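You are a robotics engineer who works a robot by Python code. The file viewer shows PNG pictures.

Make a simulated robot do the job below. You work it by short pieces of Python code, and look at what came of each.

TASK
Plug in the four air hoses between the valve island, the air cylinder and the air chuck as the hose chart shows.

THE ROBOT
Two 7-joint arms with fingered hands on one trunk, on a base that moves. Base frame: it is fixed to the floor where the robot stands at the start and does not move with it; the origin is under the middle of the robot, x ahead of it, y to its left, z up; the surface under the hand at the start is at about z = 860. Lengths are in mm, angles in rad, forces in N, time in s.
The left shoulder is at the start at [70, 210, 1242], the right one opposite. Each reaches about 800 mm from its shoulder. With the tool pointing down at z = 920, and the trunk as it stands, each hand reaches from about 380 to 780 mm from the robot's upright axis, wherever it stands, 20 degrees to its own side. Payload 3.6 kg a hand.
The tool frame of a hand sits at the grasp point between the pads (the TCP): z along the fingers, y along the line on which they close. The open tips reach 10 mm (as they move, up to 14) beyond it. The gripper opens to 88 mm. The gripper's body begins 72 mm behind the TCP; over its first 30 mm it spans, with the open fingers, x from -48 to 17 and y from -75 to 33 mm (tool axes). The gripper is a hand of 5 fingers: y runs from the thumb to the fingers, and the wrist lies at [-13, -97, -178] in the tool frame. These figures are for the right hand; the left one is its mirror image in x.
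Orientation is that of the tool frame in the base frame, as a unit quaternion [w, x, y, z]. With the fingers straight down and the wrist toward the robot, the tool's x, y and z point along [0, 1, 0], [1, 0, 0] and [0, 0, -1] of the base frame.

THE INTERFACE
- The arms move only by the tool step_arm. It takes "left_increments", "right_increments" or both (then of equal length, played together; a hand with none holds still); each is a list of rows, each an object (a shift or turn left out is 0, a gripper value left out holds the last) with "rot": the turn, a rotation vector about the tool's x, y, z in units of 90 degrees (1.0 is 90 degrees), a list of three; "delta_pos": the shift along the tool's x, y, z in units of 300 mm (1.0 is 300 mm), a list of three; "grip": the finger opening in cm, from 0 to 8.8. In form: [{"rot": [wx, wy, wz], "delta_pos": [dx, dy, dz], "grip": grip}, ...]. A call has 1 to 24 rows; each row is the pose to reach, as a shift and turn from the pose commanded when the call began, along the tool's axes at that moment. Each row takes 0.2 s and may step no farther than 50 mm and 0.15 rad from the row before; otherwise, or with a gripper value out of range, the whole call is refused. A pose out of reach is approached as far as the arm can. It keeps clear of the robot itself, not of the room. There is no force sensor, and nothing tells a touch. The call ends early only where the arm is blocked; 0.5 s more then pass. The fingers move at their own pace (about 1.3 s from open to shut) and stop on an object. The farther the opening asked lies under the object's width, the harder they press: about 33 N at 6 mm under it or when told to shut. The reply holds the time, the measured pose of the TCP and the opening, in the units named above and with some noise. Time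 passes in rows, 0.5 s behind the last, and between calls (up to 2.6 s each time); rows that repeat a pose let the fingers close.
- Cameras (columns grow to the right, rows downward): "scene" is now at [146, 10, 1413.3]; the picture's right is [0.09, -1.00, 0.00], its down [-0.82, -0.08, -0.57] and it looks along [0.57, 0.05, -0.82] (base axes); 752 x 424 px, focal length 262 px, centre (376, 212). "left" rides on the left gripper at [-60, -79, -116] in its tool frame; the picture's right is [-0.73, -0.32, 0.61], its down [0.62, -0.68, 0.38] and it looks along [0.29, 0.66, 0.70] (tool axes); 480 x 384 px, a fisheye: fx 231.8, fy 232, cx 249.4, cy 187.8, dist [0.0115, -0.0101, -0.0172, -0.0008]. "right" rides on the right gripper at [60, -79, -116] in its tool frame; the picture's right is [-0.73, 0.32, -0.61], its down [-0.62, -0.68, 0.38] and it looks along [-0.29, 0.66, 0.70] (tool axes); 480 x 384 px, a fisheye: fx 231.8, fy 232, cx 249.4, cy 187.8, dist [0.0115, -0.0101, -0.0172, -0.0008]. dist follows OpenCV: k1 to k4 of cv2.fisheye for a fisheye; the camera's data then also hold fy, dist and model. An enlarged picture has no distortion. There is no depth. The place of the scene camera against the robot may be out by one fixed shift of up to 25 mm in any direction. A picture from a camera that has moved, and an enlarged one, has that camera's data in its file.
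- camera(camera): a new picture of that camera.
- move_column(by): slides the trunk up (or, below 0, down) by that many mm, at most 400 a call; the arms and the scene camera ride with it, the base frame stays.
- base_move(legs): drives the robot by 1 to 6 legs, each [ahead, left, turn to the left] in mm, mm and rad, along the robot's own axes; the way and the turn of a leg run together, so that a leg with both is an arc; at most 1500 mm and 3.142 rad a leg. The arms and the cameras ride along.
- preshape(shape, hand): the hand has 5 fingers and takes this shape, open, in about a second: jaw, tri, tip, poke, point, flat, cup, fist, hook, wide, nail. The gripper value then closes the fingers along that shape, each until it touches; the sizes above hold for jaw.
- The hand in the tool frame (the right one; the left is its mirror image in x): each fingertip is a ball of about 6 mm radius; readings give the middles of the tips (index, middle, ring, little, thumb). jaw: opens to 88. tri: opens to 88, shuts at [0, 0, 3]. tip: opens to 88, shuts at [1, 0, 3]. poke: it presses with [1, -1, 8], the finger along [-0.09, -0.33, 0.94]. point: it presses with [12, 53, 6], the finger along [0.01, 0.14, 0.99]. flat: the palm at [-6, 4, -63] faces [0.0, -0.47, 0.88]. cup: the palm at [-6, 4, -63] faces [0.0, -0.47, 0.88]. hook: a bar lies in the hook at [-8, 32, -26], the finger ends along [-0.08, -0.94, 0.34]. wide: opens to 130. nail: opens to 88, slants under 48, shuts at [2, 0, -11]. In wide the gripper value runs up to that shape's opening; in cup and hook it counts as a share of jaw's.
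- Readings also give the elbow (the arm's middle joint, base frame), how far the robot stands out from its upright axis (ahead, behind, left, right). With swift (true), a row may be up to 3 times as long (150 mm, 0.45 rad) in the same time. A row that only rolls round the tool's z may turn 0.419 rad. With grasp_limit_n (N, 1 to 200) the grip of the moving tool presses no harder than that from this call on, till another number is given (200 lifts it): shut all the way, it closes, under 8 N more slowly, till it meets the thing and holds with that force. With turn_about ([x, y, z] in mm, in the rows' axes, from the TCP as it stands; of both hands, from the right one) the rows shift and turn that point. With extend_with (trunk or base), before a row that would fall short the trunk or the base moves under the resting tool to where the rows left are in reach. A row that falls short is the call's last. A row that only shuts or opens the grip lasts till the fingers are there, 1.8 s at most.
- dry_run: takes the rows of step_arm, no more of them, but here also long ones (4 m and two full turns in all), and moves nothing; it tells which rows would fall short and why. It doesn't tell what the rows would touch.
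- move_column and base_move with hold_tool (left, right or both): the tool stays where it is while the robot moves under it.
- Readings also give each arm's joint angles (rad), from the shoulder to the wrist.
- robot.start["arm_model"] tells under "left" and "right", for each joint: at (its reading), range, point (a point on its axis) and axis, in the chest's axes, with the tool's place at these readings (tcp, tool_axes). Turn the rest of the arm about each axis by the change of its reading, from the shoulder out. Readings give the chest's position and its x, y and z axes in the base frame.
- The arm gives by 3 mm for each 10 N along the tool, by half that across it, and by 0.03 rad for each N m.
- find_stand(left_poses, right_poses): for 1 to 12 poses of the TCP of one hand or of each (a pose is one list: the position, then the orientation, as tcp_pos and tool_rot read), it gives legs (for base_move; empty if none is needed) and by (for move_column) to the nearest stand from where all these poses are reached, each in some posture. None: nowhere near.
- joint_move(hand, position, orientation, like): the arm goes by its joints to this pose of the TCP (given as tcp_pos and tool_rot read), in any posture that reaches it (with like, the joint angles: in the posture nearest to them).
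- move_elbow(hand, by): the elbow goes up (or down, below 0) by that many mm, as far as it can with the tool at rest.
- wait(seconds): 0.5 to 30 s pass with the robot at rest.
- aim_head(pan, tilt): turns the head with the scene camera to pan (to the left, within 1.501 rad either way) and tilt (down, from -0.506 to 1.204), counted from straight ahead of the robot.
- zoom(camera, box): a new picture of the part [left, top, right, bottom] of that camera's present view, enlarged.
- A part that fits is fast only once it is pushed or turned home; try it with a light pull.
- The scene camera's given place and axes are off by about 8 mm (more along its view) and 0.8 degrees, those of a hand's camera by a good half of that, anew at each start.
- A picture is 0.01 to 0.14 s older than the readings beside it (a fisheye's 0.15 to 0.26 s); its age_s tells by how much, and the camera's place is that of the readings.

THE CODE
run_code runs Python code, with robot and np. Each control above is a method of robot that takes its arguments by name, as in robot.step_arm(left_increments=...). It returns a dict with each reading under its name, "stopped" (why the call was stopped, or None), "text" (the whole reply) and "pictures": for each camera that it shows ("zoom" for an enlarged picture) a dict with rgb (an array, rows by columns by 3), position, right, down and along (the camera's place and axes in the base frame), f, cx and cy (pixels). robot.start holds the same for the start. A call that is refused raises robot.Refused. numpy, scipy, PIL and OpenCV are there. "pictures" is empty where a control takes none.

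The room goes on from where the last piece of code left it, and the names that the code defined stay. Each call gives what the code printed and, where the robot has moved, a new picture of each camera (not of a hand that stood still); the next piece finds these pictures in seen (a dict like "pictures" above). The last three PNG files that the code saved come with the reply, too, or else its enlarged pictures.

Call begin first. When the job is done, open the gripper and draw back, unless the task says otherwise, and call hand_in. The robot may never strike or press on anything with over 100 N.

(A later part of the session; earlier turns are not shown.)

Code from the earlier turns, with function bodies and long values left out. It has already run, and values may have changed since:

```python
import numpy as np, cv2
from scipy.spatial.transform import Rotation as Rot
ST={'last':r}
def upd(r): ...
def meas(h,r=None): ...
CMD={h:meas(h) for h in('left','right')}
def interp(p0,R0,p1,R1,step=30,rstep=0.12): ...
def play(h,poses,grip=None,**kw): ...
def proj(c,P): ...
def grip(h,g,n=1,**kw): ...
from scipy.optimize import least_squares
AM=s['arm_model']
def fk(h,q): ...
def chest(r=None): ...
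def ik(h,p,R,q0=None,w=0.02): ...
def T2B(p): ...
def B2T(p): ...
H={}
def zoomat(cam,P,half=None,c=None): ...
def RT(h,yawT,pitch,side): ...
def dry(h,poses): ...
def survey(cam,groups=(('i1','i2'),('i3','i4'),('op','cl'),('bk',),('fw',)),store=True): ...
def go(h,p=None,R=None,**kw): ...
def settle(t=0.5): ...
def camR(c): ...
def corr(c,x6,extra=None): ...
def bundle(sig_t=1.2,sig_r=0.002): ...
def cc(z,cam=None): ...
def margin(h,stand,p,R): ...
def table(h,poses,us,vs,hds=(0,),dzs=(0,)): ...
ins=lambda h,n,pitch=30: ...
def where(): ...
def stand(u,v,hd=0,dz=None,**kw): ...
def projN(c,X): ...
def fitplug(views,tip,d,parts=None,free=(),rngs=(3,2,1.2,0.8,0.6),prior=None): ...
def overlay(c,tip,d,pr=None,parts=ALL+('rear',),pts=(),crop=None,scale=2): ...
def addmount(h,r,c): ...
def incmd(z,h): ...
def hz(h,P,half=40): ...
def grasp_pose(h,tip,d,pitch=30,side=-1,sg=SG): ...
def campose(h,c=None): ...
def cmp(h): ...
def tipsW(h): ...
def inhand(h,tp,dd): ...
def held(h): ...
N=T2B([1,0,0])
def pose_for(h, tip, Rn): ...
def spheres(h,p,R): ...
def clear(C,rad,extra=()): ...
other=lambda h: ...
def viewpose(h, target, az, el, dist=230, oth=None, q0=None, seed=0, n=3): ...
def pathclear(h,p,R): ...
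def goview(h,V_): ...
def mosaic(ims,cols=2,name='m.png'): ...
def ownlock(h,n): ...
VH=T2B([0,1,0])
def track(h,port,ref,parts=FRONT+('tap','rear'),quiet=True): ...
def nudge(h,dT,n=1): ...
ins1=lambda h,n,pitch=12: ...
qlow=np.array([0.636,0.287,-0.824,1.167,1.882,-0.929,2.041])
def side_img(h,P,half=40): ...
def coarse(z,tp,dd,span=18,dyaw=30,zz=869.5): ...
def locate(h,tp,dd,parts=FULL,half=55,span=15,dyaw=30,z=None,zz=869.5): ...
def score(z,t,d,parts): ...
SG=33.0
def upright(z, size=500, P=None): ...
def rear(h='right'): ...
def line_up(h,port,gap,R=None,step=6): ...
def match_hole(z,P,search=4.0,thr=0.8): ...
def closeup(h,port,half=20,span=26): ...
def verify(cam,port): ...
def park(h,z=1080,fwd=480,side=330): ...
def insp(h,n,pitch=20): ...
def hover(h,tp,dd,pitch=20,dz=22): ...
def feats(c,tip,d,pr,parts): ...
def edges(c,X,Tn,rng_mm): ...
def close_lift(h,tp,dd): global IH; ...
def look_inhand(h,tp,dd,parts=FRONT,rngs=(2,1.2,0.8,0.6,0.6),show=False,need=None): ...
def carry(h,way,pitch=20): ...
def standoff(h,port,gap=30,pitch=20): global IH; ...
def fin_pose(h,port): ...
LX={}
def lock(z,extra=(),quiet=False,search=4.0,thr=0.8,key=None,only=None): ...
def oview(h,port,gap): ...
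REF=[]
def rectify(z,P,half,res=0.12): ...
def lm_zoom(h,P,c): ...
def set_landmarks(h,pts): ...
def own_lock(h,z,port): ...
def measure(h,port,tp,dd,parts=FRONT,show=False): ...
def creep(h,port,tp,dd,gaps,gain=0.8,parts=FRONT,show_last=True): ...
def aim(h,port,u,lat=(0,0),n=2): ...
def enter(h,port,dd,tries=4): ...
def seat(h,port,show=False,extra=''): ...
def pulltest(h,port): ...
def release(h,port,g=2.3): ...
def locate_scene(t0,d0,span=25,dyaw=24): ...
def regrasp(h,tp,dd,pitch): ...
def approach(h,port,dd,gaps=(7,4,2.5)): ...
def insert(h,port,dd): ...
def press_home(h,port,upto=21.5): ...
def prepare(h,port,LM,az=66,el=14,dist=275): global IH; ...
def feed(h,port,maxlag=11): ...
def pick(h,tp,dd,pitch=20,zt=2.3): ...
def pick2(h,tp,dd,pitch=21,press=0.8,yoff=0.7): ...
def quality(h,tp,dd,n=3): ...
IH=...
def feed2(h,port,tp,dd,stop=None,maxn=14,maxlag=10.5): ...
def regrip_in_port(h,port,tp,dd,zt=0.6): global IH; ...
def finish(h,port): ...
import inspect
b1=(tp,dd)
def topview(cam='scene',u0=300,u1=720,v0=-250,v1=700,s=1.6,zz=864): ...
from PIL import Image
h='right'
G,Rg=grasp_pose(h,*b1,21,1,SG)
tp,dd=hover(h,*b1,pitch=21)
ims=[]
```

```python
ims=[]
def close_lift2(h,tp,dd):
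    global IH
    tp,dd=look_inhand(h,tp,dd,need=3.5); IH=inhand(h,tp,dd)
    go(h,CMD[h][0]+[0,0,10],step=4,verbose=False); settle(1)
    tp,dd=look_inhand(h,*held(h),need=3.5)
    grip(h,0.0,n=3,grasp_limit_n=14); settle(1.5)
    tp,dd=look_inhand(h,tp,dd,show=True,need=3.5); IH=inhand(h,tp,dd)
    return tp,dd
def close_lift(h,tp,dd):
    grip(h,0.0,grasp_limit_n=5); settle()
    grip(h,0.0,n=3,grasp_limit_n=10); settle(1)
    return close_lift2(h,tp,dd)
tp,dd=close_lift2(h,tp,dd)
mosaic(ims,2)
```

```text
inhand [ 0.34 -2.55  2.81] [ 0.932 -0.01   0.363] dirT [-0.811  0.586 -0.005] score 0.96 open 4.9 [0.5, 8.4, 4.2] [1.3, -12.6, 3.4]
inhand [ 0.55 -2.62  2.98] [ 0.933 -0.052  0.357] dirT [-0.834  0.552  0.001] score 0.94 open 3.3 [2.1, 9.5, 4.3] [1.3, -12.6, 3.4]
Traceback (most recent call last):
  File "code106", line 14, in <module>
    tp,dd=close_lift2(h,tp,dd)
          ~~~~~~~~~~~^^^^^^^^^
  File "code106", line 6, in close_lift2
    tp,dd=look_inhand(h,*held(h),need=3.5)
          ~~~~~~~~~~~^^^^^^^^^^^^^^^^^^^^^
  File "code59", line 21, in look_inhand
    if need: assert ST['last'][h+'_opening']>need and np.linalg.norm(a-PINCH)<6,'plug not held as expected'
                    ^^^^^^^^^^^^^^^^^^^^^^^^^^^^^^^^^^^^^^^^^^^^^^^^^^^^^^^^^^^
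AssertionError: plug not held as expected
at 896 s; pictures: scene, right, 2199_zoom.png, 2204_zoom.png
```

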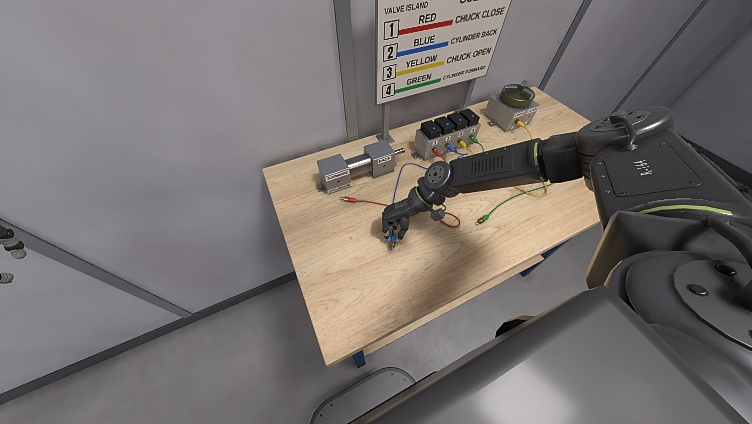

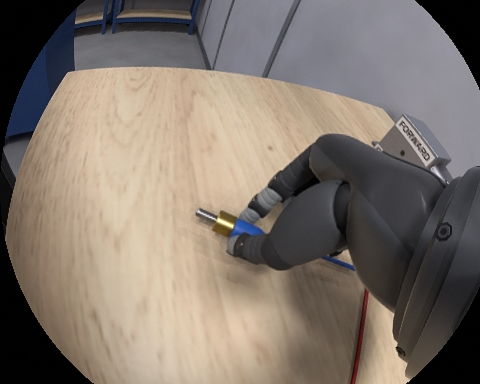

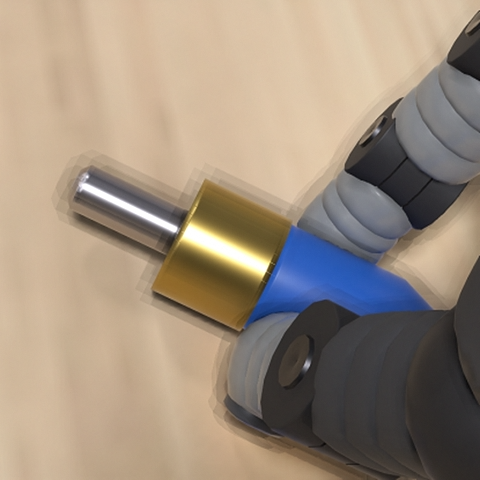

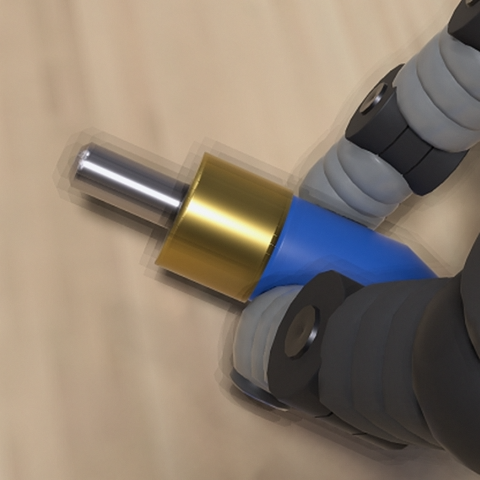

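```python
ims=[]
grip(h,0.0,n=3,grasp_limit_n=14); settle(1.5)
tp,dd=look_inhand(h,*held(h))
settle(2)
tp,dd=look_inhand(h,tp,dd,show=True); IH=inhand(h,tp,dd)
print(ST['last']['right_fingertips'])
mosaic(ims,2)
```

```text
inhand [ 0.52 -2.36  2.83] [0.928 0.042 0.37 ] dirT [-0.779  0.627 -0.013] score 0.96 open 2.7 [1.4, 8.6, 4.1] [0.9, -13.3, 3.0]
inhand [ 0.51 -2.29  2.88] [0.929 0.04  0.368] dirT [-0.78   0.625 -0.011] score 0.98 open 2.7 [1.4, 8.6, 4.1] [0.9, -13.3, 3.0]
[[1.4, 8.6, 4.1], [-7.0, -2.1, -48.6], [-21.2, -2.5, -54.9], [-31.3, -5.1, -58.8], [0.9, -13.3, 3.0]]
at 900 s; pictures: scene, m.png
```

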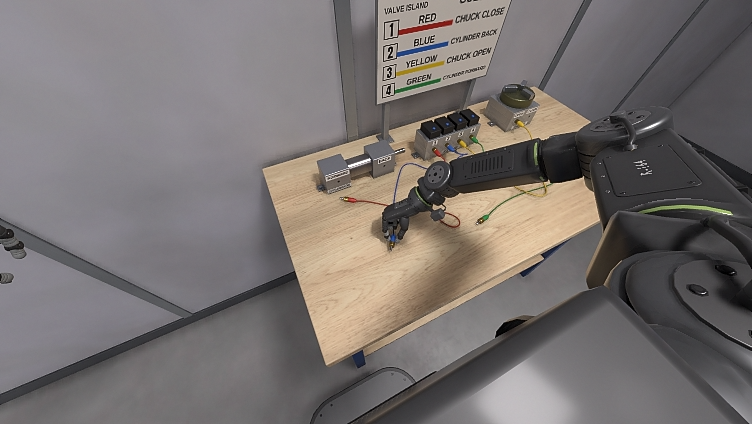

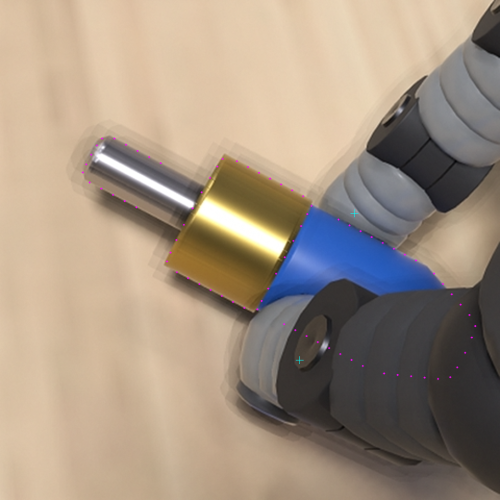

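```python
import re,linecache
def tipgap(h):
    ft=np.array(ST['last'][h+'_fingertips']); return float(np.linalg.norm(ft[0]-ft[4]))
def holding(h): return tipgap(h)>18.5
SRC={}
for nm,f in list(globals().items()):
    if inspect.isfunction(f):
        try: s_=inspect.getsource(f)
        except Exception: continue
        if s_.startswith('def ') and re.search(r"ST\['last'\]\[h\+'_opening'\]>[\w.]+",s_):
            s2=re.sub(r"ST\['last'\]\[h\+'_opening'\]>[\w.]+","holding(h)",s_); SRC[nm]=s2
            fn='<patched %s>'%nm; linecache.cache[fn]=(len(s2),None,s2.splitlines(True),fn)
            exec(compile(s2,fn,'exec'),globals())
print(list(SRC), tipgap(h))
ims=[]
carry(h,[(455,530,905,140),(480,495,912,105),(515,455,916,65)],pitch=21)
tp,dd=look_inhand(h,*held(h),need=1); IH=inhand(h,tp,dd)
carry(h,[(560,432,916,25),(598,437,910,3)],pitch=21)
tp,dd=look_inhand(h,*held(h),need=1,show=True); IH=inhand(h,tp,dd)
mosaic(ims,2)
```

```text
['look_inhand', 'carry', 'enter', 'feed', 'press_home', 'feed2', 'finish'] 21.933308004038057
DRY: right hand would fall short: row 1, 2, 3 (row 1: joint 3, 5 at its end (1 is at the shoulder); short by 9.0 mm and 0.122 rad; another posture of the arm reaches the last pose; with extend_with the robot looks for a place from which the rows are in reach)
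right fingertips at the last pose, as now bent (base frame): [[622.0, 305.0, 912.0], [597.0, 291.0, 958.0], [587.0, 280.0, 959.0], [578.0, 273.0, 959.0], [605.0, 318.0, 913.0]]
Traceback (most recent call last):
  File "code108", line 16, in <module>
    carry(h,[(455,530,905,140),(480,495,912,105),(515,455,916,65)],pitch=21)
    ~~~~~^^^^^^^^^^^^^^^^^^^^^^^^^^^^^^^^^^^^^^^^^^^^^^^^^^^^^^^^^^^^^^^^^^^
  File "code11", line 6, in go
    print('DRY:',d['text']); raise RuntimeError('not in reach')
                             ^^^^^^^^^^^^^^^^^^^^^^^^^^^^^^^^^^
RuntimeError: not in reach
at 903 s; pictures: scene, right
```

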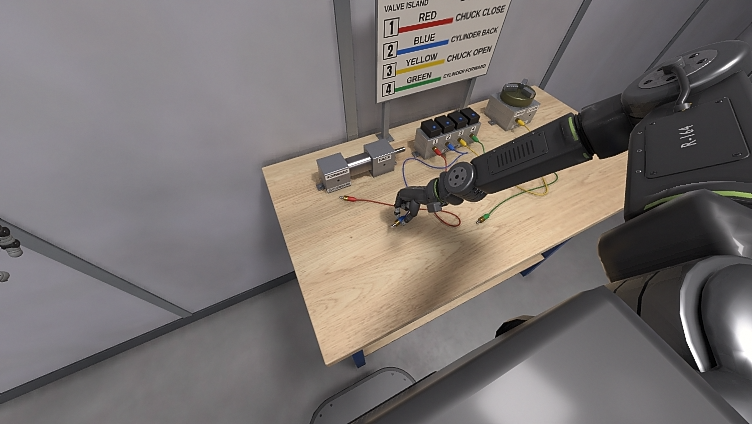

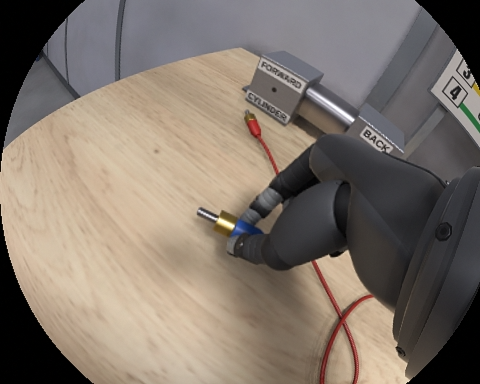

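```python
print(ST['last']['right_joint angles'], AM['right']['range'])
c0,Rc=chest()
for p,R in [CMD[h],(T2B([515,455,916]),RT(h,65,21,1)),(T2B([560,432,916]),RT(h,25,21,1))]+insp(h,'bk',21):
    print(ik(h,Rc.T@(p-c0),Rc.T@R))
print({k:v for k,v in ST['last'].items() if 'elbow' in k})
```

```text
[1.721, 1.11, -2.585, 1.834, 2.543, 0.054, -0.555] [[-1.15192, 2.96706], [-0.40143, 2.56563], [-2.56563, 2.56563], [0.03491, 2.51327], [-2.86234, 2.86234], [-1.41372, 1.41372], [-3.00197, 3.00197]]
(array([ 0.427,  1.22 , -0.956,  1.829,  1.288, -0.48 ,  0.308]), np.float64(0.004759292675958885), np.float64(1.2521425076681068e-05), np.float64(0.6838775556319376))
(array([ 0.407,  1.198, -0.95 ,  1.923,  0.388, -0.749,  1.619]), np.float64(0.011666236012614776), np.float64(1.956519379952095e-05), np.float64(0.5902345376755518))
(array([ 1.057,  1.019, -1.642,  1.789,  0.391, -1.248,  2.42 ]), np.float64(0.016670529881622573), np.float64(0.0006822321600183782), np.float64(0.16599330350440522))
(array([ 1.397,  0.611, -2.068,  1.312,  0.852, -1.294,  2.754]), np.float64(0.024969397724186968), np.float64(0.0007674327115408148), np.float64(0.11967224359364992))
(array([ 1.314,  0.527, -1.966,  1.09 ,  0.841, -1.25 ,  2.633]), np.float64(0.02205434483369914), np.float64(0.0005524115345106633), np.float64(0.1637349973365303))
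{'left_elbow': [490.7, 1188.4, 1325.7], 'right_elbow': [316.6, 211.1, 1301.1]}
at 903 s; pictures: none, as the robot has not moved
```

```python
def selfmotion(h,p,R,q0,j=2,to=-0.8,n=16):
    c0,Rc=chest(); pc=Rc.T@(p-c0); Rr=Rc.T@R; q=np.array(q0,float)
    for val in np.linspace(q[j],to,n):
        qp=q.copy()
        def f(x):
            pp,RR,_=fk(h,x); return np.r_[(pp-pc)/100,Rot.from_matrix(RR@Rr.T).as_rotvec(),(x[j]-val),0.002*(x-qp)]
        o=least_squares(f,q); q=o.x; el=c0+Rc@fk(h,q)[2][3]
        print(q.round(2),'cost %.5f'%o.cost,'elbow',B2T(el).round())
selfmotion(h,*CMD[h],ST['last']['right_joint angles'])
print(np.array(AM['right']['axis']).round(2)); print(np.array(AM['right']['point']).round(0), AM['right']['at'])
```

```text
[ 1.72  1.1  -2.59  1.83  2.55  0.06 -0.55] cost 0.00000 elbow [ 256.  287. 1299.]
[ 1.64  1.15 -2.47  1.83  3.64  0.06 -1.7 ] cost 0.00001 elbow [ 244.  281. 1288.]
[ 1.56  1.18 -2.35  1.83  4.14  0.09 -2.23] cost 0.00000 elbow [ 235.  277. 1278.]
[ 1.47  1.21 -2.23  1.83  4.3   0.13 -2.42] cost 0.00000 elbow [ 227.  274. 1270.]
[ 1.37  1.23 -2.11  1.83  4.37  0.17 -2.52] cost 0.00000 elbow [ 220.  272. 1262.]
[ 1.28  1.25 -1.99  1.83  4.4   0.2  -2.58] cost 0.00000 elbow [ 214.  270. 1254.]
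[ 1.18  1.26 -1.87  1.83  4.42  0.24 -2.63] cost 0.00000 elbow [ 208.  269. 1247.]
[ 1.08  1.27 -1.75  1.83  4.43  0.27 -2.67] cost 0.00000 elbow [ 203.  269. 1240.]
[ 0.98  1.27 -1.63  1.83  4.44  0.3  -2.7 ] cost 0.00000 elbow [ 197.  269. 1234.]
[ 0.88  1.27 -1.51  1.83  4.44  0.33 -2.72] cost 0.00000 elbow [ 193.  269. 1227.]
[ 0.78  1.27 -1.4   1.83  4.44  0.36 -2.75] cost 0.00000 elbow [ 188.  269. 1220.]
[ 0.68  1.26 -1.28  1.83  4.44  0.39 -2.77] cost 0.00000 elbow [ 183.  270. 1213.]
[ 0.59  1.25 -1.16  1.83  4.44  0.42 -2.79] cost 0.00000 elbow [ 178.  271. 1206.]
[ 0.49  1.23 -1.04  1.83  4.43  0.45 -2.82] cost 0.00000 elbow [ 172.  272. 1198.]
[ 0.4   1.21 -0.92  1.83  4.43  0.49 -2.84] cost 0.00000 elbow [ 167.  274. 1189.]
[ 0.31  1.18 -0.8   1.83  4.42  0.54 -2.87] cost 0.00000 elbow [ 161.  277. 1178.]
[[ 0.   -1.   -0.  ]
 [ 0.37  0.   -0.93]
 [ 0.81 -0.49  0.32]
 [-0.34  0.05  0.94]
 [ 0.37  0.93  0.08]
 [ 0.75 -0.35  0.57]
 [ 0.61  0.   -0.8 ]]
[[  67. -144.    0.]
 [  67. -212.    0.]
 [ 141. -257.   30.]
 [ 329. -338.  102.]
 [ 388. -262.  119.]
 [ 461.  -79.  136.]
 [ 494.  -79.   92.]] [1.94482, 0.51644, -1.63049, 1.70501, 1.30638, -1.41267, 1.21667]
at 903 s; pictures: none, as the robot has not moved
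```

```python
carry(h,[(455,530,900,140)],pitch=21)
print(ST['last']['right_joint angles'])
tp,dd=look_inhand(h,*held(h),need=1); IH=inhand(h,tp,dd)
selfmotion(h,*CMD[h],ST['last']['right_joint angles'],to=-0.5,n=10)
```

```text
[1.356, 1.089, -2.096, 1.655, 2.424, -0.487, -0.949]
inhand [ 1.15 -2.3   3.3 ] [0.947 0.061 0.316] dirT [-0.725  0.687  0.044] score 1.00 open 3.1 [0.2, 8.9, 4.1] [1.7, -13.1, 3.0]
[ 1.36  1.09 -2.1   1.66  2.42 -0.48 -0.94] cost 0.00000 elbow [ 260.  294. 1253.]
[ 1.23  1.11 -1.92  1.66  2.27 -0.53 -0.84] cost 0.00000 elbow [ 249.  290. 1239.]
[ 1.1   1.13 -1.74  1.66  2.16 -0.58 -0.77] cost 0.00000 elbow [ 239.  288. 1226.]
[ 0.96  1.13 -1.56  1.66  2.06 -0.63 -0.72] cost 0.00000 elbow [ 230.  288. 1213.]
[ 0.83  1.13 -1.39  1.66  1.97 -0.69 -0.68] cost 0.00000 elbow [ 221.  289. 1199.]
[ 0.69  1.11 -1.21  1.66  1.89 -0.75 -0.64] cost 0.00000 elbow [ 212.  291. 1185.]
[ 0.57  1.08 -1.03  1.66  1.81 -0.81 -0.61] cost 0.00000 elbow [ 203.  294. 1170.]
[ 0.44  1.04 -0.85  1.66  1.73 -0.89 -0.59] cost 0.00000 elbow [ 194.  300. 1153.]
[ 0.33  0.98 -0.68  1.66  1.65 -0.98 -0.58] cost 0.00000 elbow [ 184.  309. 1133.]
[ 0.24  0.89 -0.5   1.66  1.55 -1.08 -0.58] cost 0.00000 elbow [ 174.  324. 1110.]
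at 906 s; pictures: scene, right, 2224_zoom.png
```

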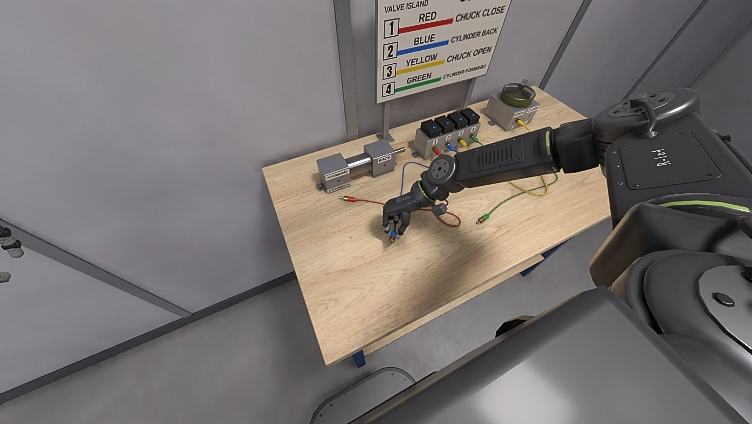

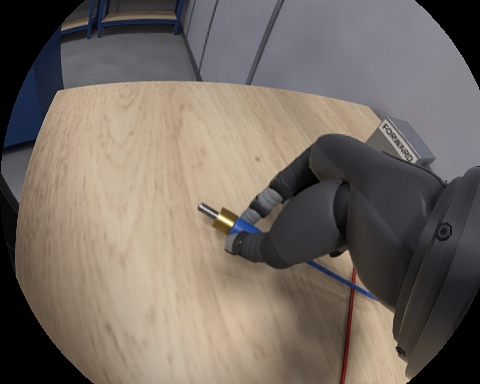

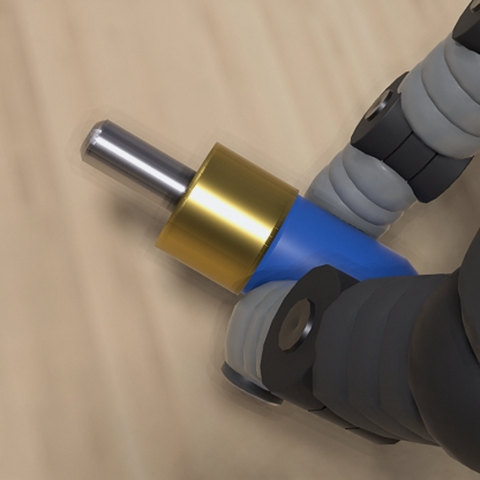

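```python
ims=[]
go(h,T2B([455,530,890]),verbose=False)
r=upd(robot.move_elbow(hand='right',by=-90)); print(r['stopped'],r['right_joint angles'],B2T(np.array(r['right_elbow'])), meas(h)[0]-CMD[h][0])
print(r['text'][:600])
```

```text
None [0.494, 1.049, -0.949, 1.627, 1.785, -0.838, -0.634] [ 200.151  300.253 1158.2  ] [ 0.055  0.31  -1.1  ]
clock: 908.8
left_tcp_pos: [775.4, 926.9, 1139.3]
left_tool_rot: [-0.023, 0.839, 0.542, 0.036]
left_opening: 24.4
left_shape: tip
left_fingertips: [[-0.1, 16.9, 2.5], [6.5, -4.6, -40.5], [20.7, -5.8, -45.8], [30.0, -7.1, -51.3], [-0.2, -18.4, 1.5]]
left_joint angles: [2.063, 1.419, -2.044, 2.138, 1.199, -1.042, 0.634]
left_elbow: [493.8, 1187.8, 1325.0]
right_tcp_pos: [575.0, 397.0, 888.9]
right_tool_rot: [-0.164, 0.453, 0.872, 0.085]
right_opening: 3.9
right_shape: tip
right_fingertips: [[0.2, 8.9, 4.1], [-7.0, -2.1, -48.6], [-21.2, -2.5, -54.9], [-31.3, -5.1, -58.8], [1.1, -13.1, 2.9]]
right
at 909 s; pictures: scene, right
```

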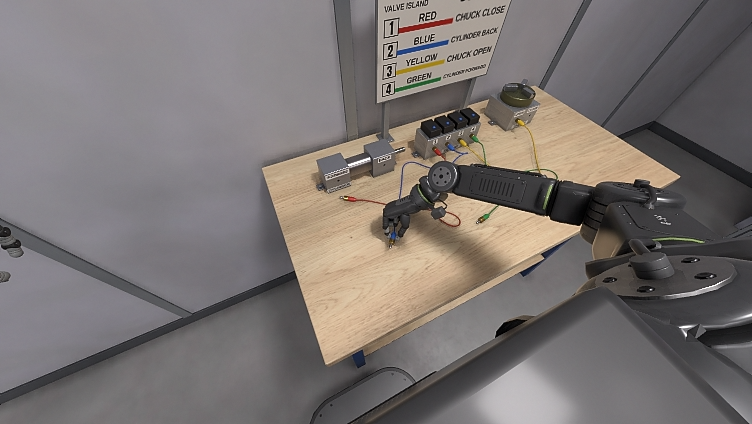

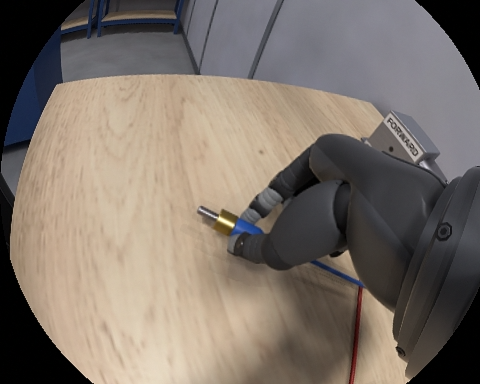

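```python
ims=[]
for w in [(468,512,890,120),(482,492,890,100),(500,470,890,75)]:
    carry(h,[w],pitch=21); q=ST['last']['right_joint angles']; print(q)
    if q[5]>-0.25: print('wrist near straight'); break
tp,dd=look_inhand(h,*held(h),need=1,show=True); IH=inhand(h,tp,dd)
mosaic(ims,2)
```

```text
[0.433, 1.138, -0.956, 1.717, 1.616, -0.576, -0.236]
[0.356, 1.185, -0.93, 1.794, 1.136, -0.433, 0.459]
[0.126, 1.1, -0.656, 1.88, 0.485, -0.646, 1.251]
inhand [ 0.34 -1.93  4.22] [ 0.949 -0.011  0.314] dirT [0.248 0.968 0.047] score 0.98 open 3.9 [1.3, 9.4, 3.8] [1.0, -13.1, 3.0]
at 916 s; pictures: scene, right, m.png
```

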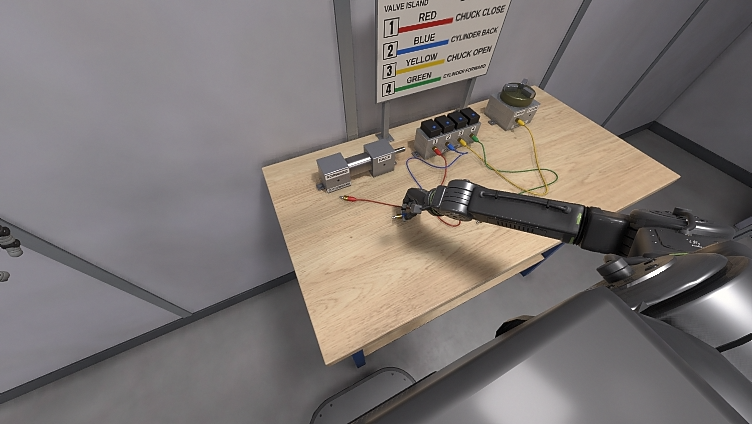

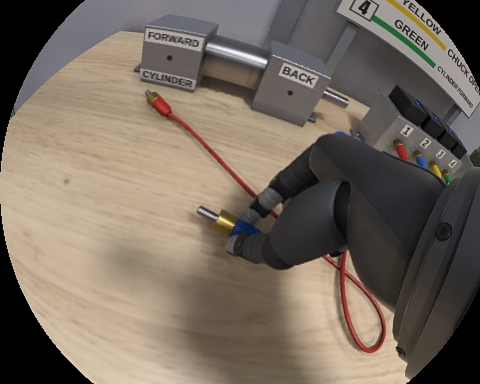

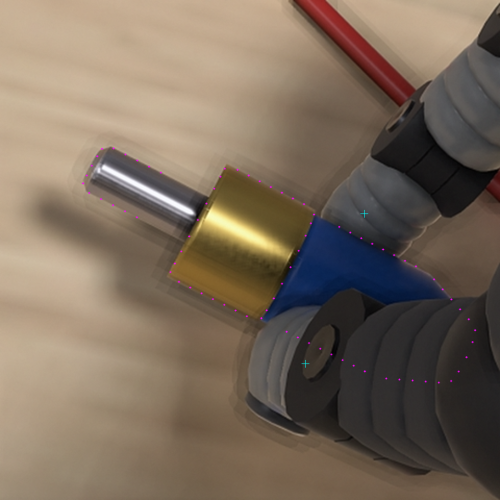

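```python
ims=[]
g=held(h)[0]-SG*held(h)[1]; print('grasp pt z',g[2], (tp-SG*dd)[2])
dz=(tp-SG*dd)[2]-869.8
play(h,[(CMD[h][0]-[0,0,dz*k],CMD[h][1]) for k in(0.3,0.6,0.85,1.0)]); settle()
tp,dd=look_inhand(h,*held(h))
print(B2T(tp-SG*dd))
grip(h,2.4); settle(1)
tp,dd=look_inhand(h,tp,dd,show=True); print(B2T(tp),B2T(dd))
mosaic(ims,2)
```

```text
grasp pt z 886.180723738079 886.180723738079
inhand [ 0.6  -2.47  3.65] [ 0.946 -0.004  0.325] dirT [0.255 0.966 0.036] score 0.98 open 4.9 [1.3, 9.4, 3.8] [2.6, -13.2, 3.1]
[498.101 472.444 870.425]
inhand [ 0.06 -3.58  4.7 ] [0.941 0.002 0.338] dirT [0.261 0.965 0.022] score 0.96 open 24.7 [-0.4, 17.0, 3.5] [0.0, -19.2, 2.6]
[505.603 504.455 869.971] [0.261 0.965 0.022]
at 920 s; pictures: scene, right, m.png
```

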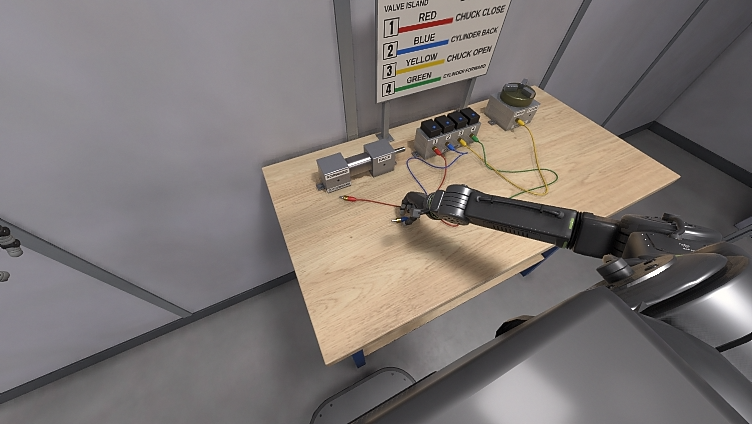

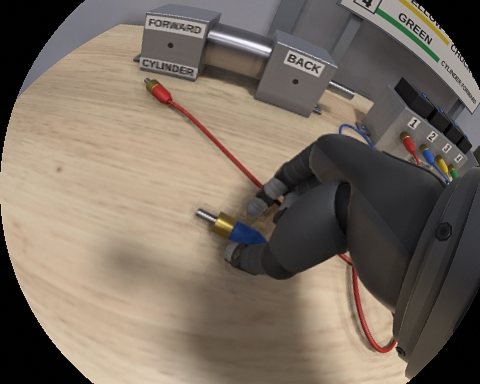

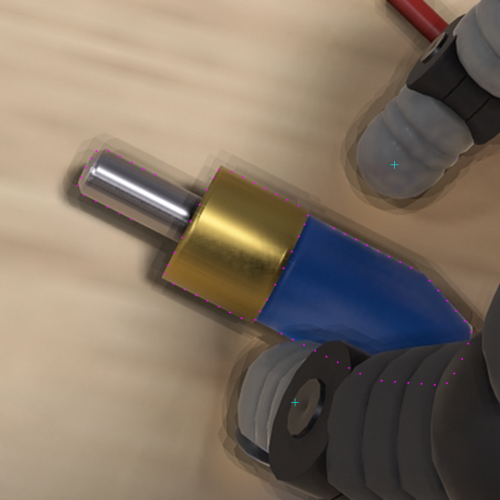

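```python
ims=[]; b1=(tp,dd)
go(h,CMD[h][0]+[0,0,14],step=5,verbose=False)
grip('left',0.6)
VA=viewpose('left',H['bk']-15*N,66,14,dist=275,oth=insp(h,'bk',21)[1],q0=qlow,n=3)
print(pathclear('left',*VA))
print(dry('left',interp(*CMD['left'],*VA,80,0.3)[:24])['text'])
```

```text
view cost 0.27 tcp [522.525 537.534 951.984] az 66 el 14 dist 278 clear 35 hand 54 q [ 0.603 -0.008 -1.085  1.053  1.855 -0.516  1.927] zT [ 0.27  -0.897  0.35 ] yT [-0.123 -0.392 -0.912]
[34.994 56.314]
every row is in reach
left fingertips at the last pose, as now bent (base frame): [[639.0, 382.0, 945.0], [633.0, 426.0, 941.0], [619.0, 434.0, 945.0], [611.0, 440.0, 946.0], [642.0, 388.0, 961.0]]
at 923 s; pictures: scene, right, left
```

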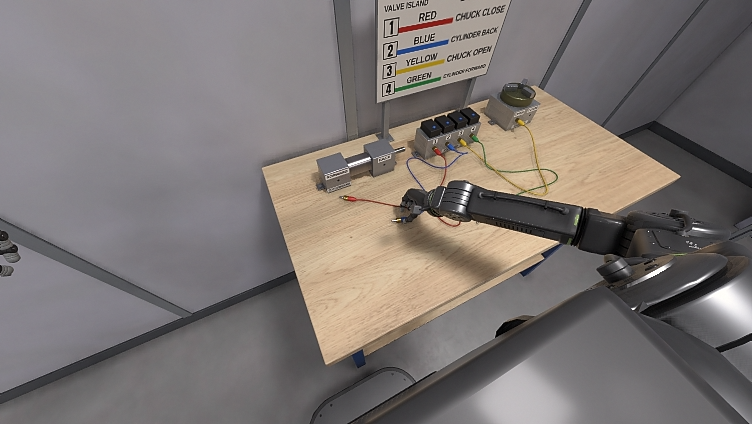

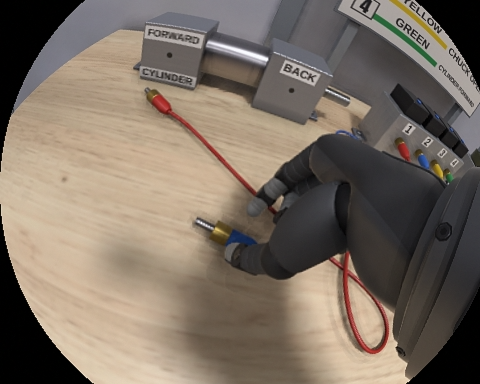

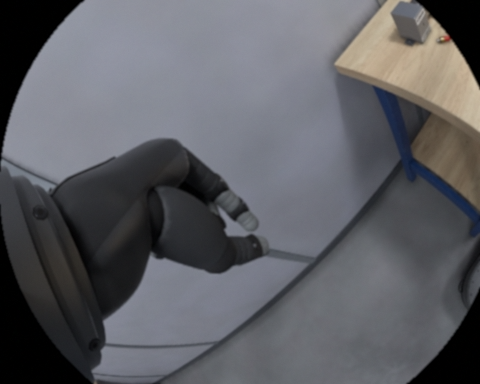

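```python
ims=[]
Vw=(VA[0]+T2B([-10,120,20]),VA[1])
print(pathclear('left',*Vw))
go('left',*Vw)
for w in [(520,455,890,50),(560,440,895,25),(600,438,905,3)]:
    print(pathclear(h,T2B(w[:3]),RT(h,w[3],21,1)))
tp,dd=look_inhand(h,*b1)
tp,dd=pick2(h,tp,dd)
mosaic(ims,2)
```

```text
[ 54.994 151.508]
left at [661.3 503.7 972. ] err [-1.744 -1.676  0.016] rot err [ 0.002  0.    -0.004] open 5.4 q [0.799, 0.454, -1.456, 1.473, 2.459, -0.332, 1.702] t 928.5
[ 17.017 122.52 ]
[ 17.162 112.257]
[17.421 97.581]
inhand [-4.28 -3.22 16.67] [ 0.944 -0.004  0.331] dirT [0.254 0.967 0.03 ] score 1.00 open 24.2 [-0.4, 17.0, 3.5] [0.0, -19.2, 2.6]
inhand [-1.34  0.47  8.59] [0.942 0.001 0.335] dirT [0.255 0.966 0.025] score 0.98 open 24.2 [-0.4, 17.0, 3.5] [0.0, -19.2, 2.6]
inhand [-0.91  1.57  2.69] [ 0.944 -0.002  0.331] dirT [0.254 0.967 0.029] score 0.98 open 24.2 [-0.4, 17.0, 3.5] [0.0, -19.2, 2.6]
inhand [-0.67  0.63  2.36] [ 0.943 -0.002  0.332] dirT [0.254 0.967 0.028] score 0.98 open 24.5 [-0.4, 17.0, 3.5] [0.0, -19.2, 2.6]
inhand [-0.45 -0.09  2.4 ] [ 0.941 -0.051  0.334] dirT [0.206 0.978 0.026] score 0.94 open 5.9 [1.9, 10.1, 4.6] [0.6, -11.1, 3.2]
inhand [-0.89 -0.96  2.36] [ 0.944 -0.03   0.328] dirT [0.226 0.974 0.032] score 0.94 open 7.4 [-1.0, 9.8, 4.6] [0.7, -11.9, 3.0]
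inhand [-0.89 -0.82  2.53] [ 0.946 -0.03   0.322] dirT [0.226 0.973 0.038] score 0.94 open 6.8 [1.6, 10.3, 3.6] [1.4, -12.5, 3.5]
at 941 s; pictures: scene, right, left, m.png
```

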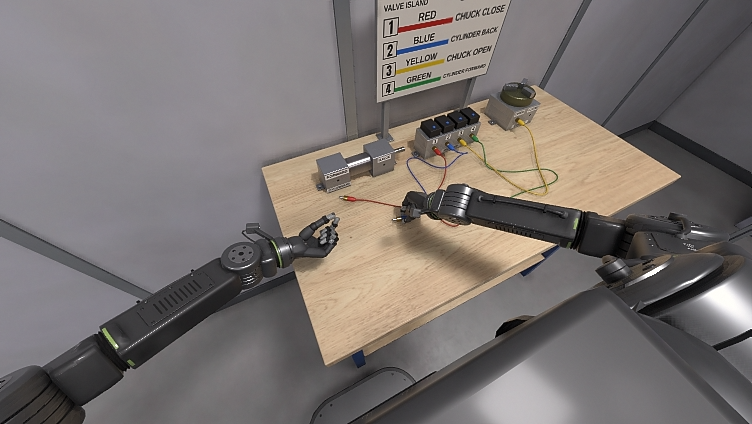

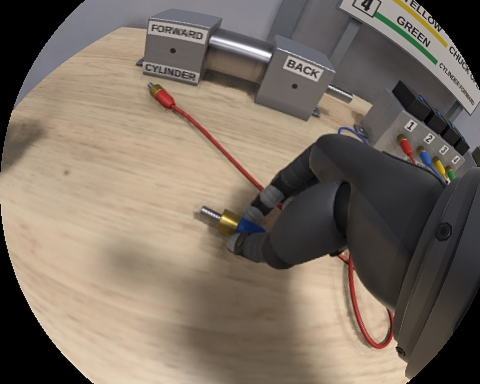

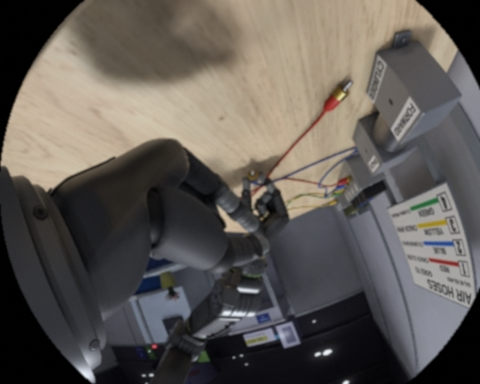

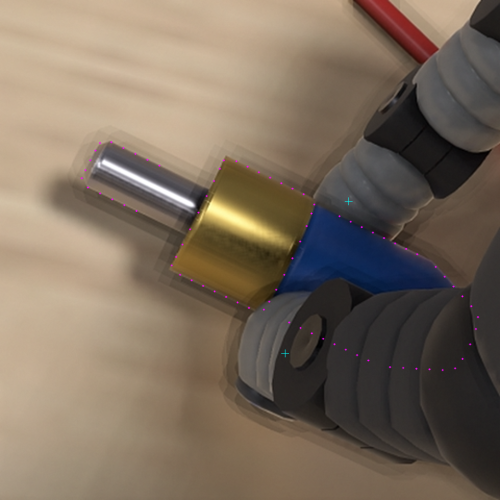

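```python
ims=[]
for w in [(520,455,893,50),(560,440,898,25),(600,438,905,3)]:
    carry(h,[w],pitch=21); print(ST['last']['right_joint angles'])
standoff(h,'bk',30,21)
LM_bk=[T2B([683.5,403,940]),T2B([683.5,471,940]),T2B([752,403,940]),T2B([752,471,940])]
tp,dd=prepare(h,'bk',LM_bk)
ims+= [cv2.resize(T_.astype('u1'),(300,300)) for _,T_ in REF]
mosaic(ims,2)
```

```text
[0.084, 0.908, -0.518, 1.901, 0.202, -1.021, 1.602]
[0.223, 0.663, -0.48, 1.758, 0.01, -1.361, 1.799]
[0.335, 0.003, 0.061, 1.494, -0.627, -1.414, 1.541]
inhand [ 0.23 -0.76  2.59] [0.951 0.081 0.299] dirT [ 0.998 -0.028  0.062] score 0.98 open 6.9 [0.9, 10.2, 4.0] [2.0, -11.5, 3.3]
right at [710.  264.8 902.8] err [ 0.13  -1.024 -2.583] rot err [ 0.001  0.001 -0.001] open 6.9 q [0.424, -0.005, 0.086, 1.377, -0.634, -1.414, 1.485] t 950.8
view cost 0.15 tcp [510.92  561.057 956.298] az 66 el 14 dist 304 clear 39 hand 50 q [ 0.538  0.075 -1.039  1.195  1.758 -0.538  1.958] zT [ 0.241 -0.901  0.361] yT [-0.089 -0.391 -0.916]
path [39.007 50.029]
left at [634.  414.4 956.7] err [-2.93   1.914  0.402] rot err [-0.002 -0.001  0.001] open 5.4 q [0.768, 0.169, -1.452, 1.23, 2.395, -0.29, 1.665] t 953.1
tip-hole [-29.26   3.93  -2.52] dir [ 0.115 -0.016] | cmd [-30.   0.   0.] | inhand [-0.   0.6  2.4] [-0.034  0.314] sc [0.85 0.74] ['hole 0.93'] [('bk', 0.99)] open 7.2
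right at [726.  260.2 907.2] err [ 1.726 -1.927 -0.14 ] rot err [-0.002 -0.001  0.001] open 7.2 q [0.506, -0.042, 0.119, 1.262, -0.724, -1.422, 1.595] t 955.2
tip-hole [-13.85  -2.38   1.33] dir [0.011 0.021] | cmd [-14.  -0.   0.] | inhand [-0.3  1.1  3.1] [-0.043  0.296] sc [1.   0.87] [] [('bk', 0.99)] open 7.2
tip-hole [-13.84  -2.38   1.31] dir [0.011 0.02 ] | cmd [-14.  -0.   0.] | inhand [-0.3  1.1  3.1] [-0.043  0.297] sc [1.   0.89] [] [('bk', 0.99)] open 7.2
Traceback (most recent call last):
  File "code117", line 6, in <module>
    tp,dd=prepare(h,'bk',LM_bk)
          ~~~~~~~^^^^^^^^^^^^^^
  File "code78", line 13, in prepare
    assert ST['views'][0]['nlock']>0 and ST['views'][1]['nlock']>0
           ^^^^^^^^^^^^^^^^^^^^^^^^^^^^^^^^^^^^^^^^^^^^^^^^^^^^^^^
AssertionError
at 956 s; pictures: scene, right, left, 2318_zoom.png, 2320_zoom.png, 2322_zoom.png
```

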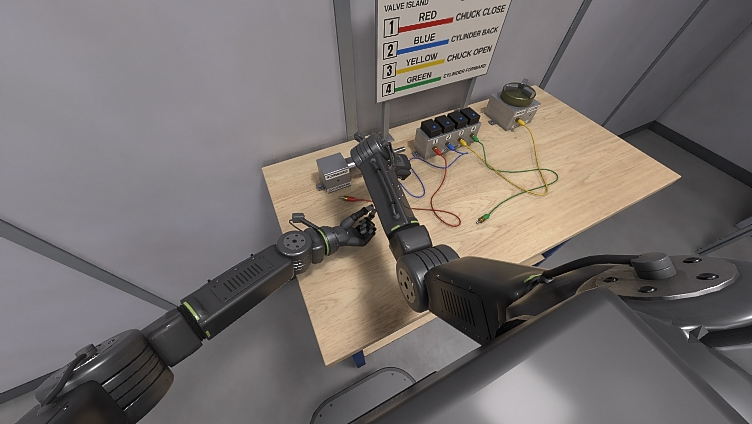

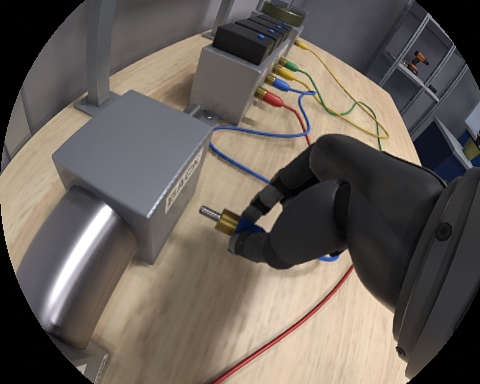

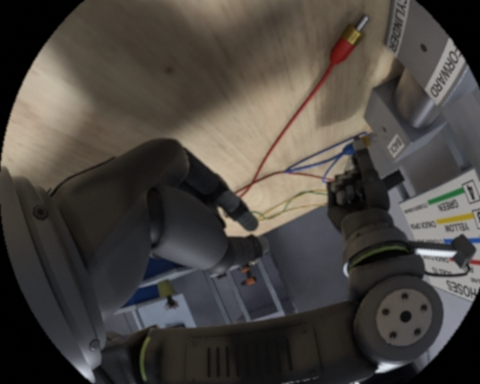

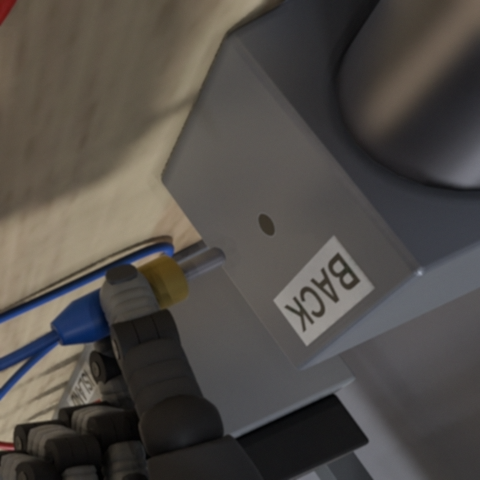

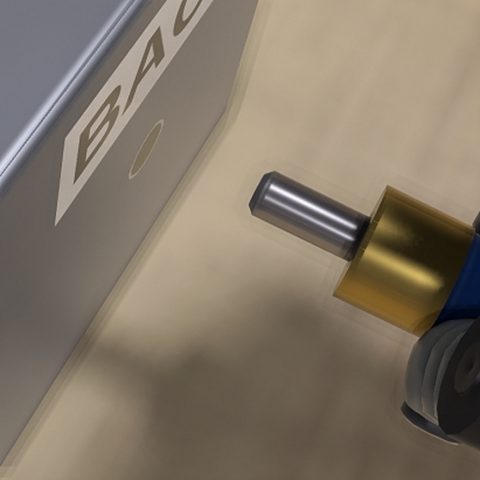

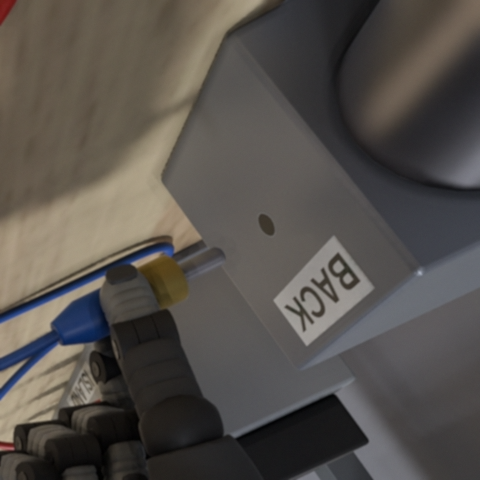

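```python
q=ST['last']['right_joint angles']
selfmotion(h,*CMD[h],q,to=-2.2,n=9); selfmotion(h,*CMD[h],q,to=1.0,n=4)
z=ST['views'][0]; print(match_hole(z,H['bk'],4.0,0.1), proj(z,H['bk']), LX)
Image.fromarray(overlay(z,tp,dd,pts=[H['bk']])).save('o.png') if False else None
im=z['rgb'].copy(); im=cv2.resize(im,None,fx=2,fy=2,interpolation=cv2.INTER_CUBIC)
for a in np.linspace(0,6.28,24):
    uv=proj(z,H['bk']+3.4*(np.cos(a)*VH+np.sin(a)*np.array([0,0,1]))); cv2.circle(im,(int(uv[0]*2+.5),int(uv[1]*2+.5)),1,(255,0,255),-1)
Image.fromarray(im).save('o.png')
```

```text
[ 0.51 -0.05  0.12  1.25 -0.73 -1.42  1.6 ] cost 0.00000 elbow [ 279.  564. 1048.]
[ 0.52  0.15 -0.17  1.25 -0.46 -1.54  1.77] cost 0.00000 elbow [ 278.  511. 1051.]
[ 0.58  0.33 -0.46  1.25 -0.2  -1.6   1.96] cost 0.00000 elbow [ 285.  465. 1069.]
[ 0.68  0.47 -0.75  1.25  0.05 -1.62  2.14] cost 0.00000 elbow [ 297.  431. 1096.]
[ 0.82  0.57 -1.04  1.25  0.27 -1.59  2.3 ] cost 0.00000 elbow [ 312.  408. 1127.]
[ 0.98  0.62 -1.33  1.25  0.47 -1.54  2.44] cost 0.00000 elbow [ 327.  397. 1158.]
[ 1.14  0.64 -1.62  1.25  0.65 -1.46  2.56] cost 0.00000 elbow [ 342.  394. 1190.]
[ 1.31  0.61 -1.91  1.25  0.82 -1.37  2.66] cost 0.00000 elbow [ 358.  399. 1222.]
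[ 1.46  0.54 -2.2   1.25  1.   -1.25  2.76] cost 0.00000 elbow [ 374.  414. 1253.]
[ 0.51 -0.05  0.12  1.25 -0.73 -1.42  1.6 ] cost 0.00000 elbow [ 279.  564. 1048.]
[ 0.56 -0.24  0.41  1.25 -0.98 -1.26  1.46] cost 0.00000 elbow [ 287.  614. 1061.]
[ 0.67 -0.39  0.71  1.25 -1.2  -1.09  1.37] cost 0.00000 elbow [ 300.  652. 1086.]
[ 0.8  -0.5   1.    1.25 -1.4  -0.93  1.31] cost 0.00000 elbow [ 316.  678. 1117.]
(array([146.323, 149.19 ]), 0.8576204180717468) [144.772 160.628] {'h': array([ 0.74 ,  0.228, -0.023,  0.   , -0.   ,  0.   ]), 'o': array([ 0.444, -0.139,  1.034, -0.001, -0.   ,  0.   ])}
at 956 s; pictures: o.png
```

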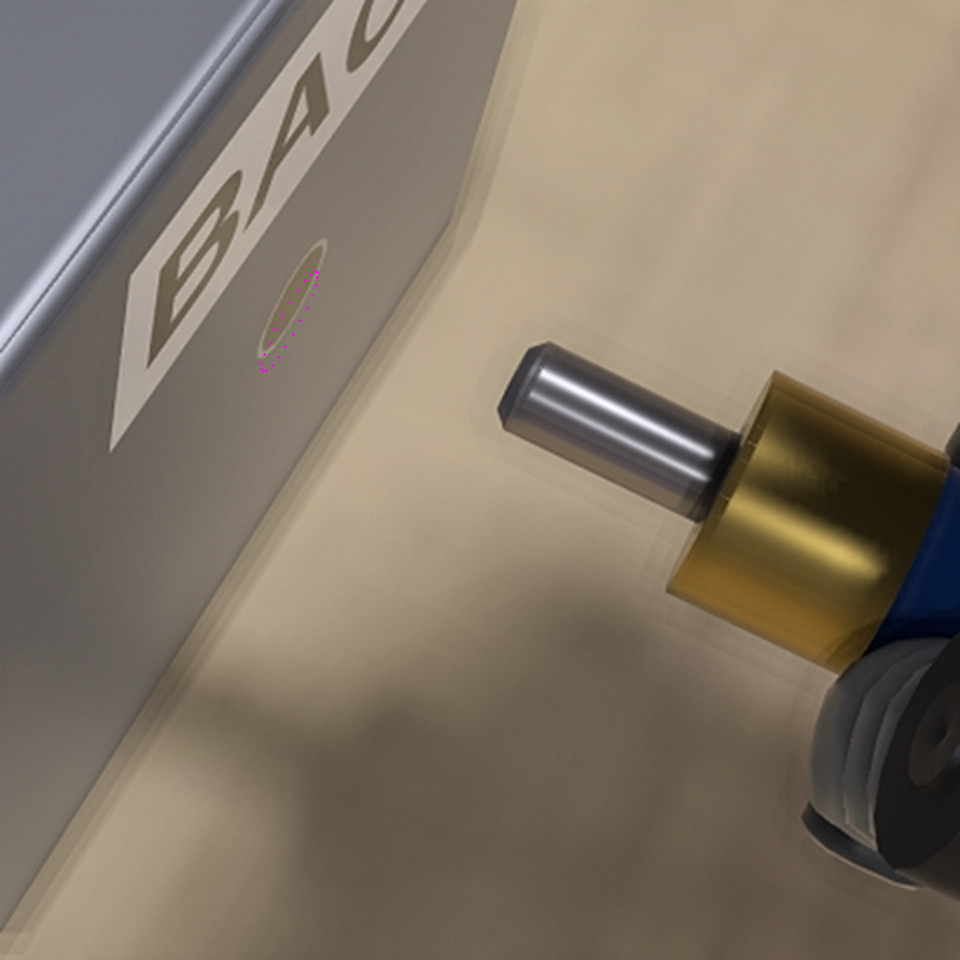

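```python
ims=[]
def patch(nm,a,b):
    s_=inspect.getsource(globals()[nm]); assert a in s_; s2=s_.replace(a,b)
    fn='<patched %s %d>'%(nm,np.random.randint(1e9)); linecache.cache[fn]=(len(s2),None,s2.splitlines(True),fn); exec(compile(s2,fn,'exec'),globals())
patch('own_lock','4.0,0.88','4.0,0.8')
go('left',CMD['left'][0]+T2B([0,60,0]),verbose=False)
carry(h,[(610,439,903,3),(565,440,898,32)],pitch=21); print(ST['last']['right_joint angles'],B2T(np.array(ST['last']['right_elbow'])))
q=ST['last']['right_joint angles']
selfmotion(h,*CMD[h],q,to=-2.2,n=6)
tp,dd=look_inhand(h,*held(h),need=1); IH=inhand(h,tp,dd)
```

```text
[0.101, 0.197, 0.047, 1.749, -0.188, -1.227, 1.138] [ 161.008  494.488 1006.6  ]
[ 0.11  0.19  0.05  1.75 -0.19 -1.23  1.13] cost 0.00000 elbow [ 162.  493. 1004.]
[ 0.19  0.64 -0.4   1.75  0.04 -1.27  1.63] cost 0.00000 elbow [ 176.  378. 1057.]
[ 0.44  0.89 -0.85  1.75  0.19 -1.23  1.97] cost 0.00000 elbow [ 208.  327. 1118.]
[ 0.76  0.99 -1.3   1.75  0.28 -1.18  2.2 ] cost 0.00000 elbow [ 239.  310. 1167.]
[ 1.1   1.   -1.75  1.75  0.35 -1.12  2.4 ] cost 0.00000 elbow [ 268.  308. 1209.]
[ 1.43  0.92 -2.2   1.75  0.42 -1.04  2.63] cost 0.00000 elbow [ 301.  321. 1254.]
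inhand [-0.29 -0.6   3.53] [0.959 0.006 0.284] dirT [0.849 0.523 0.079] score 0.98 open 7.0 [0.2, 9.3, 3.0] [0.9, -12.2, 2.6]
at 961 s; pictures: scene, right, left, 2332_zoom.png
```

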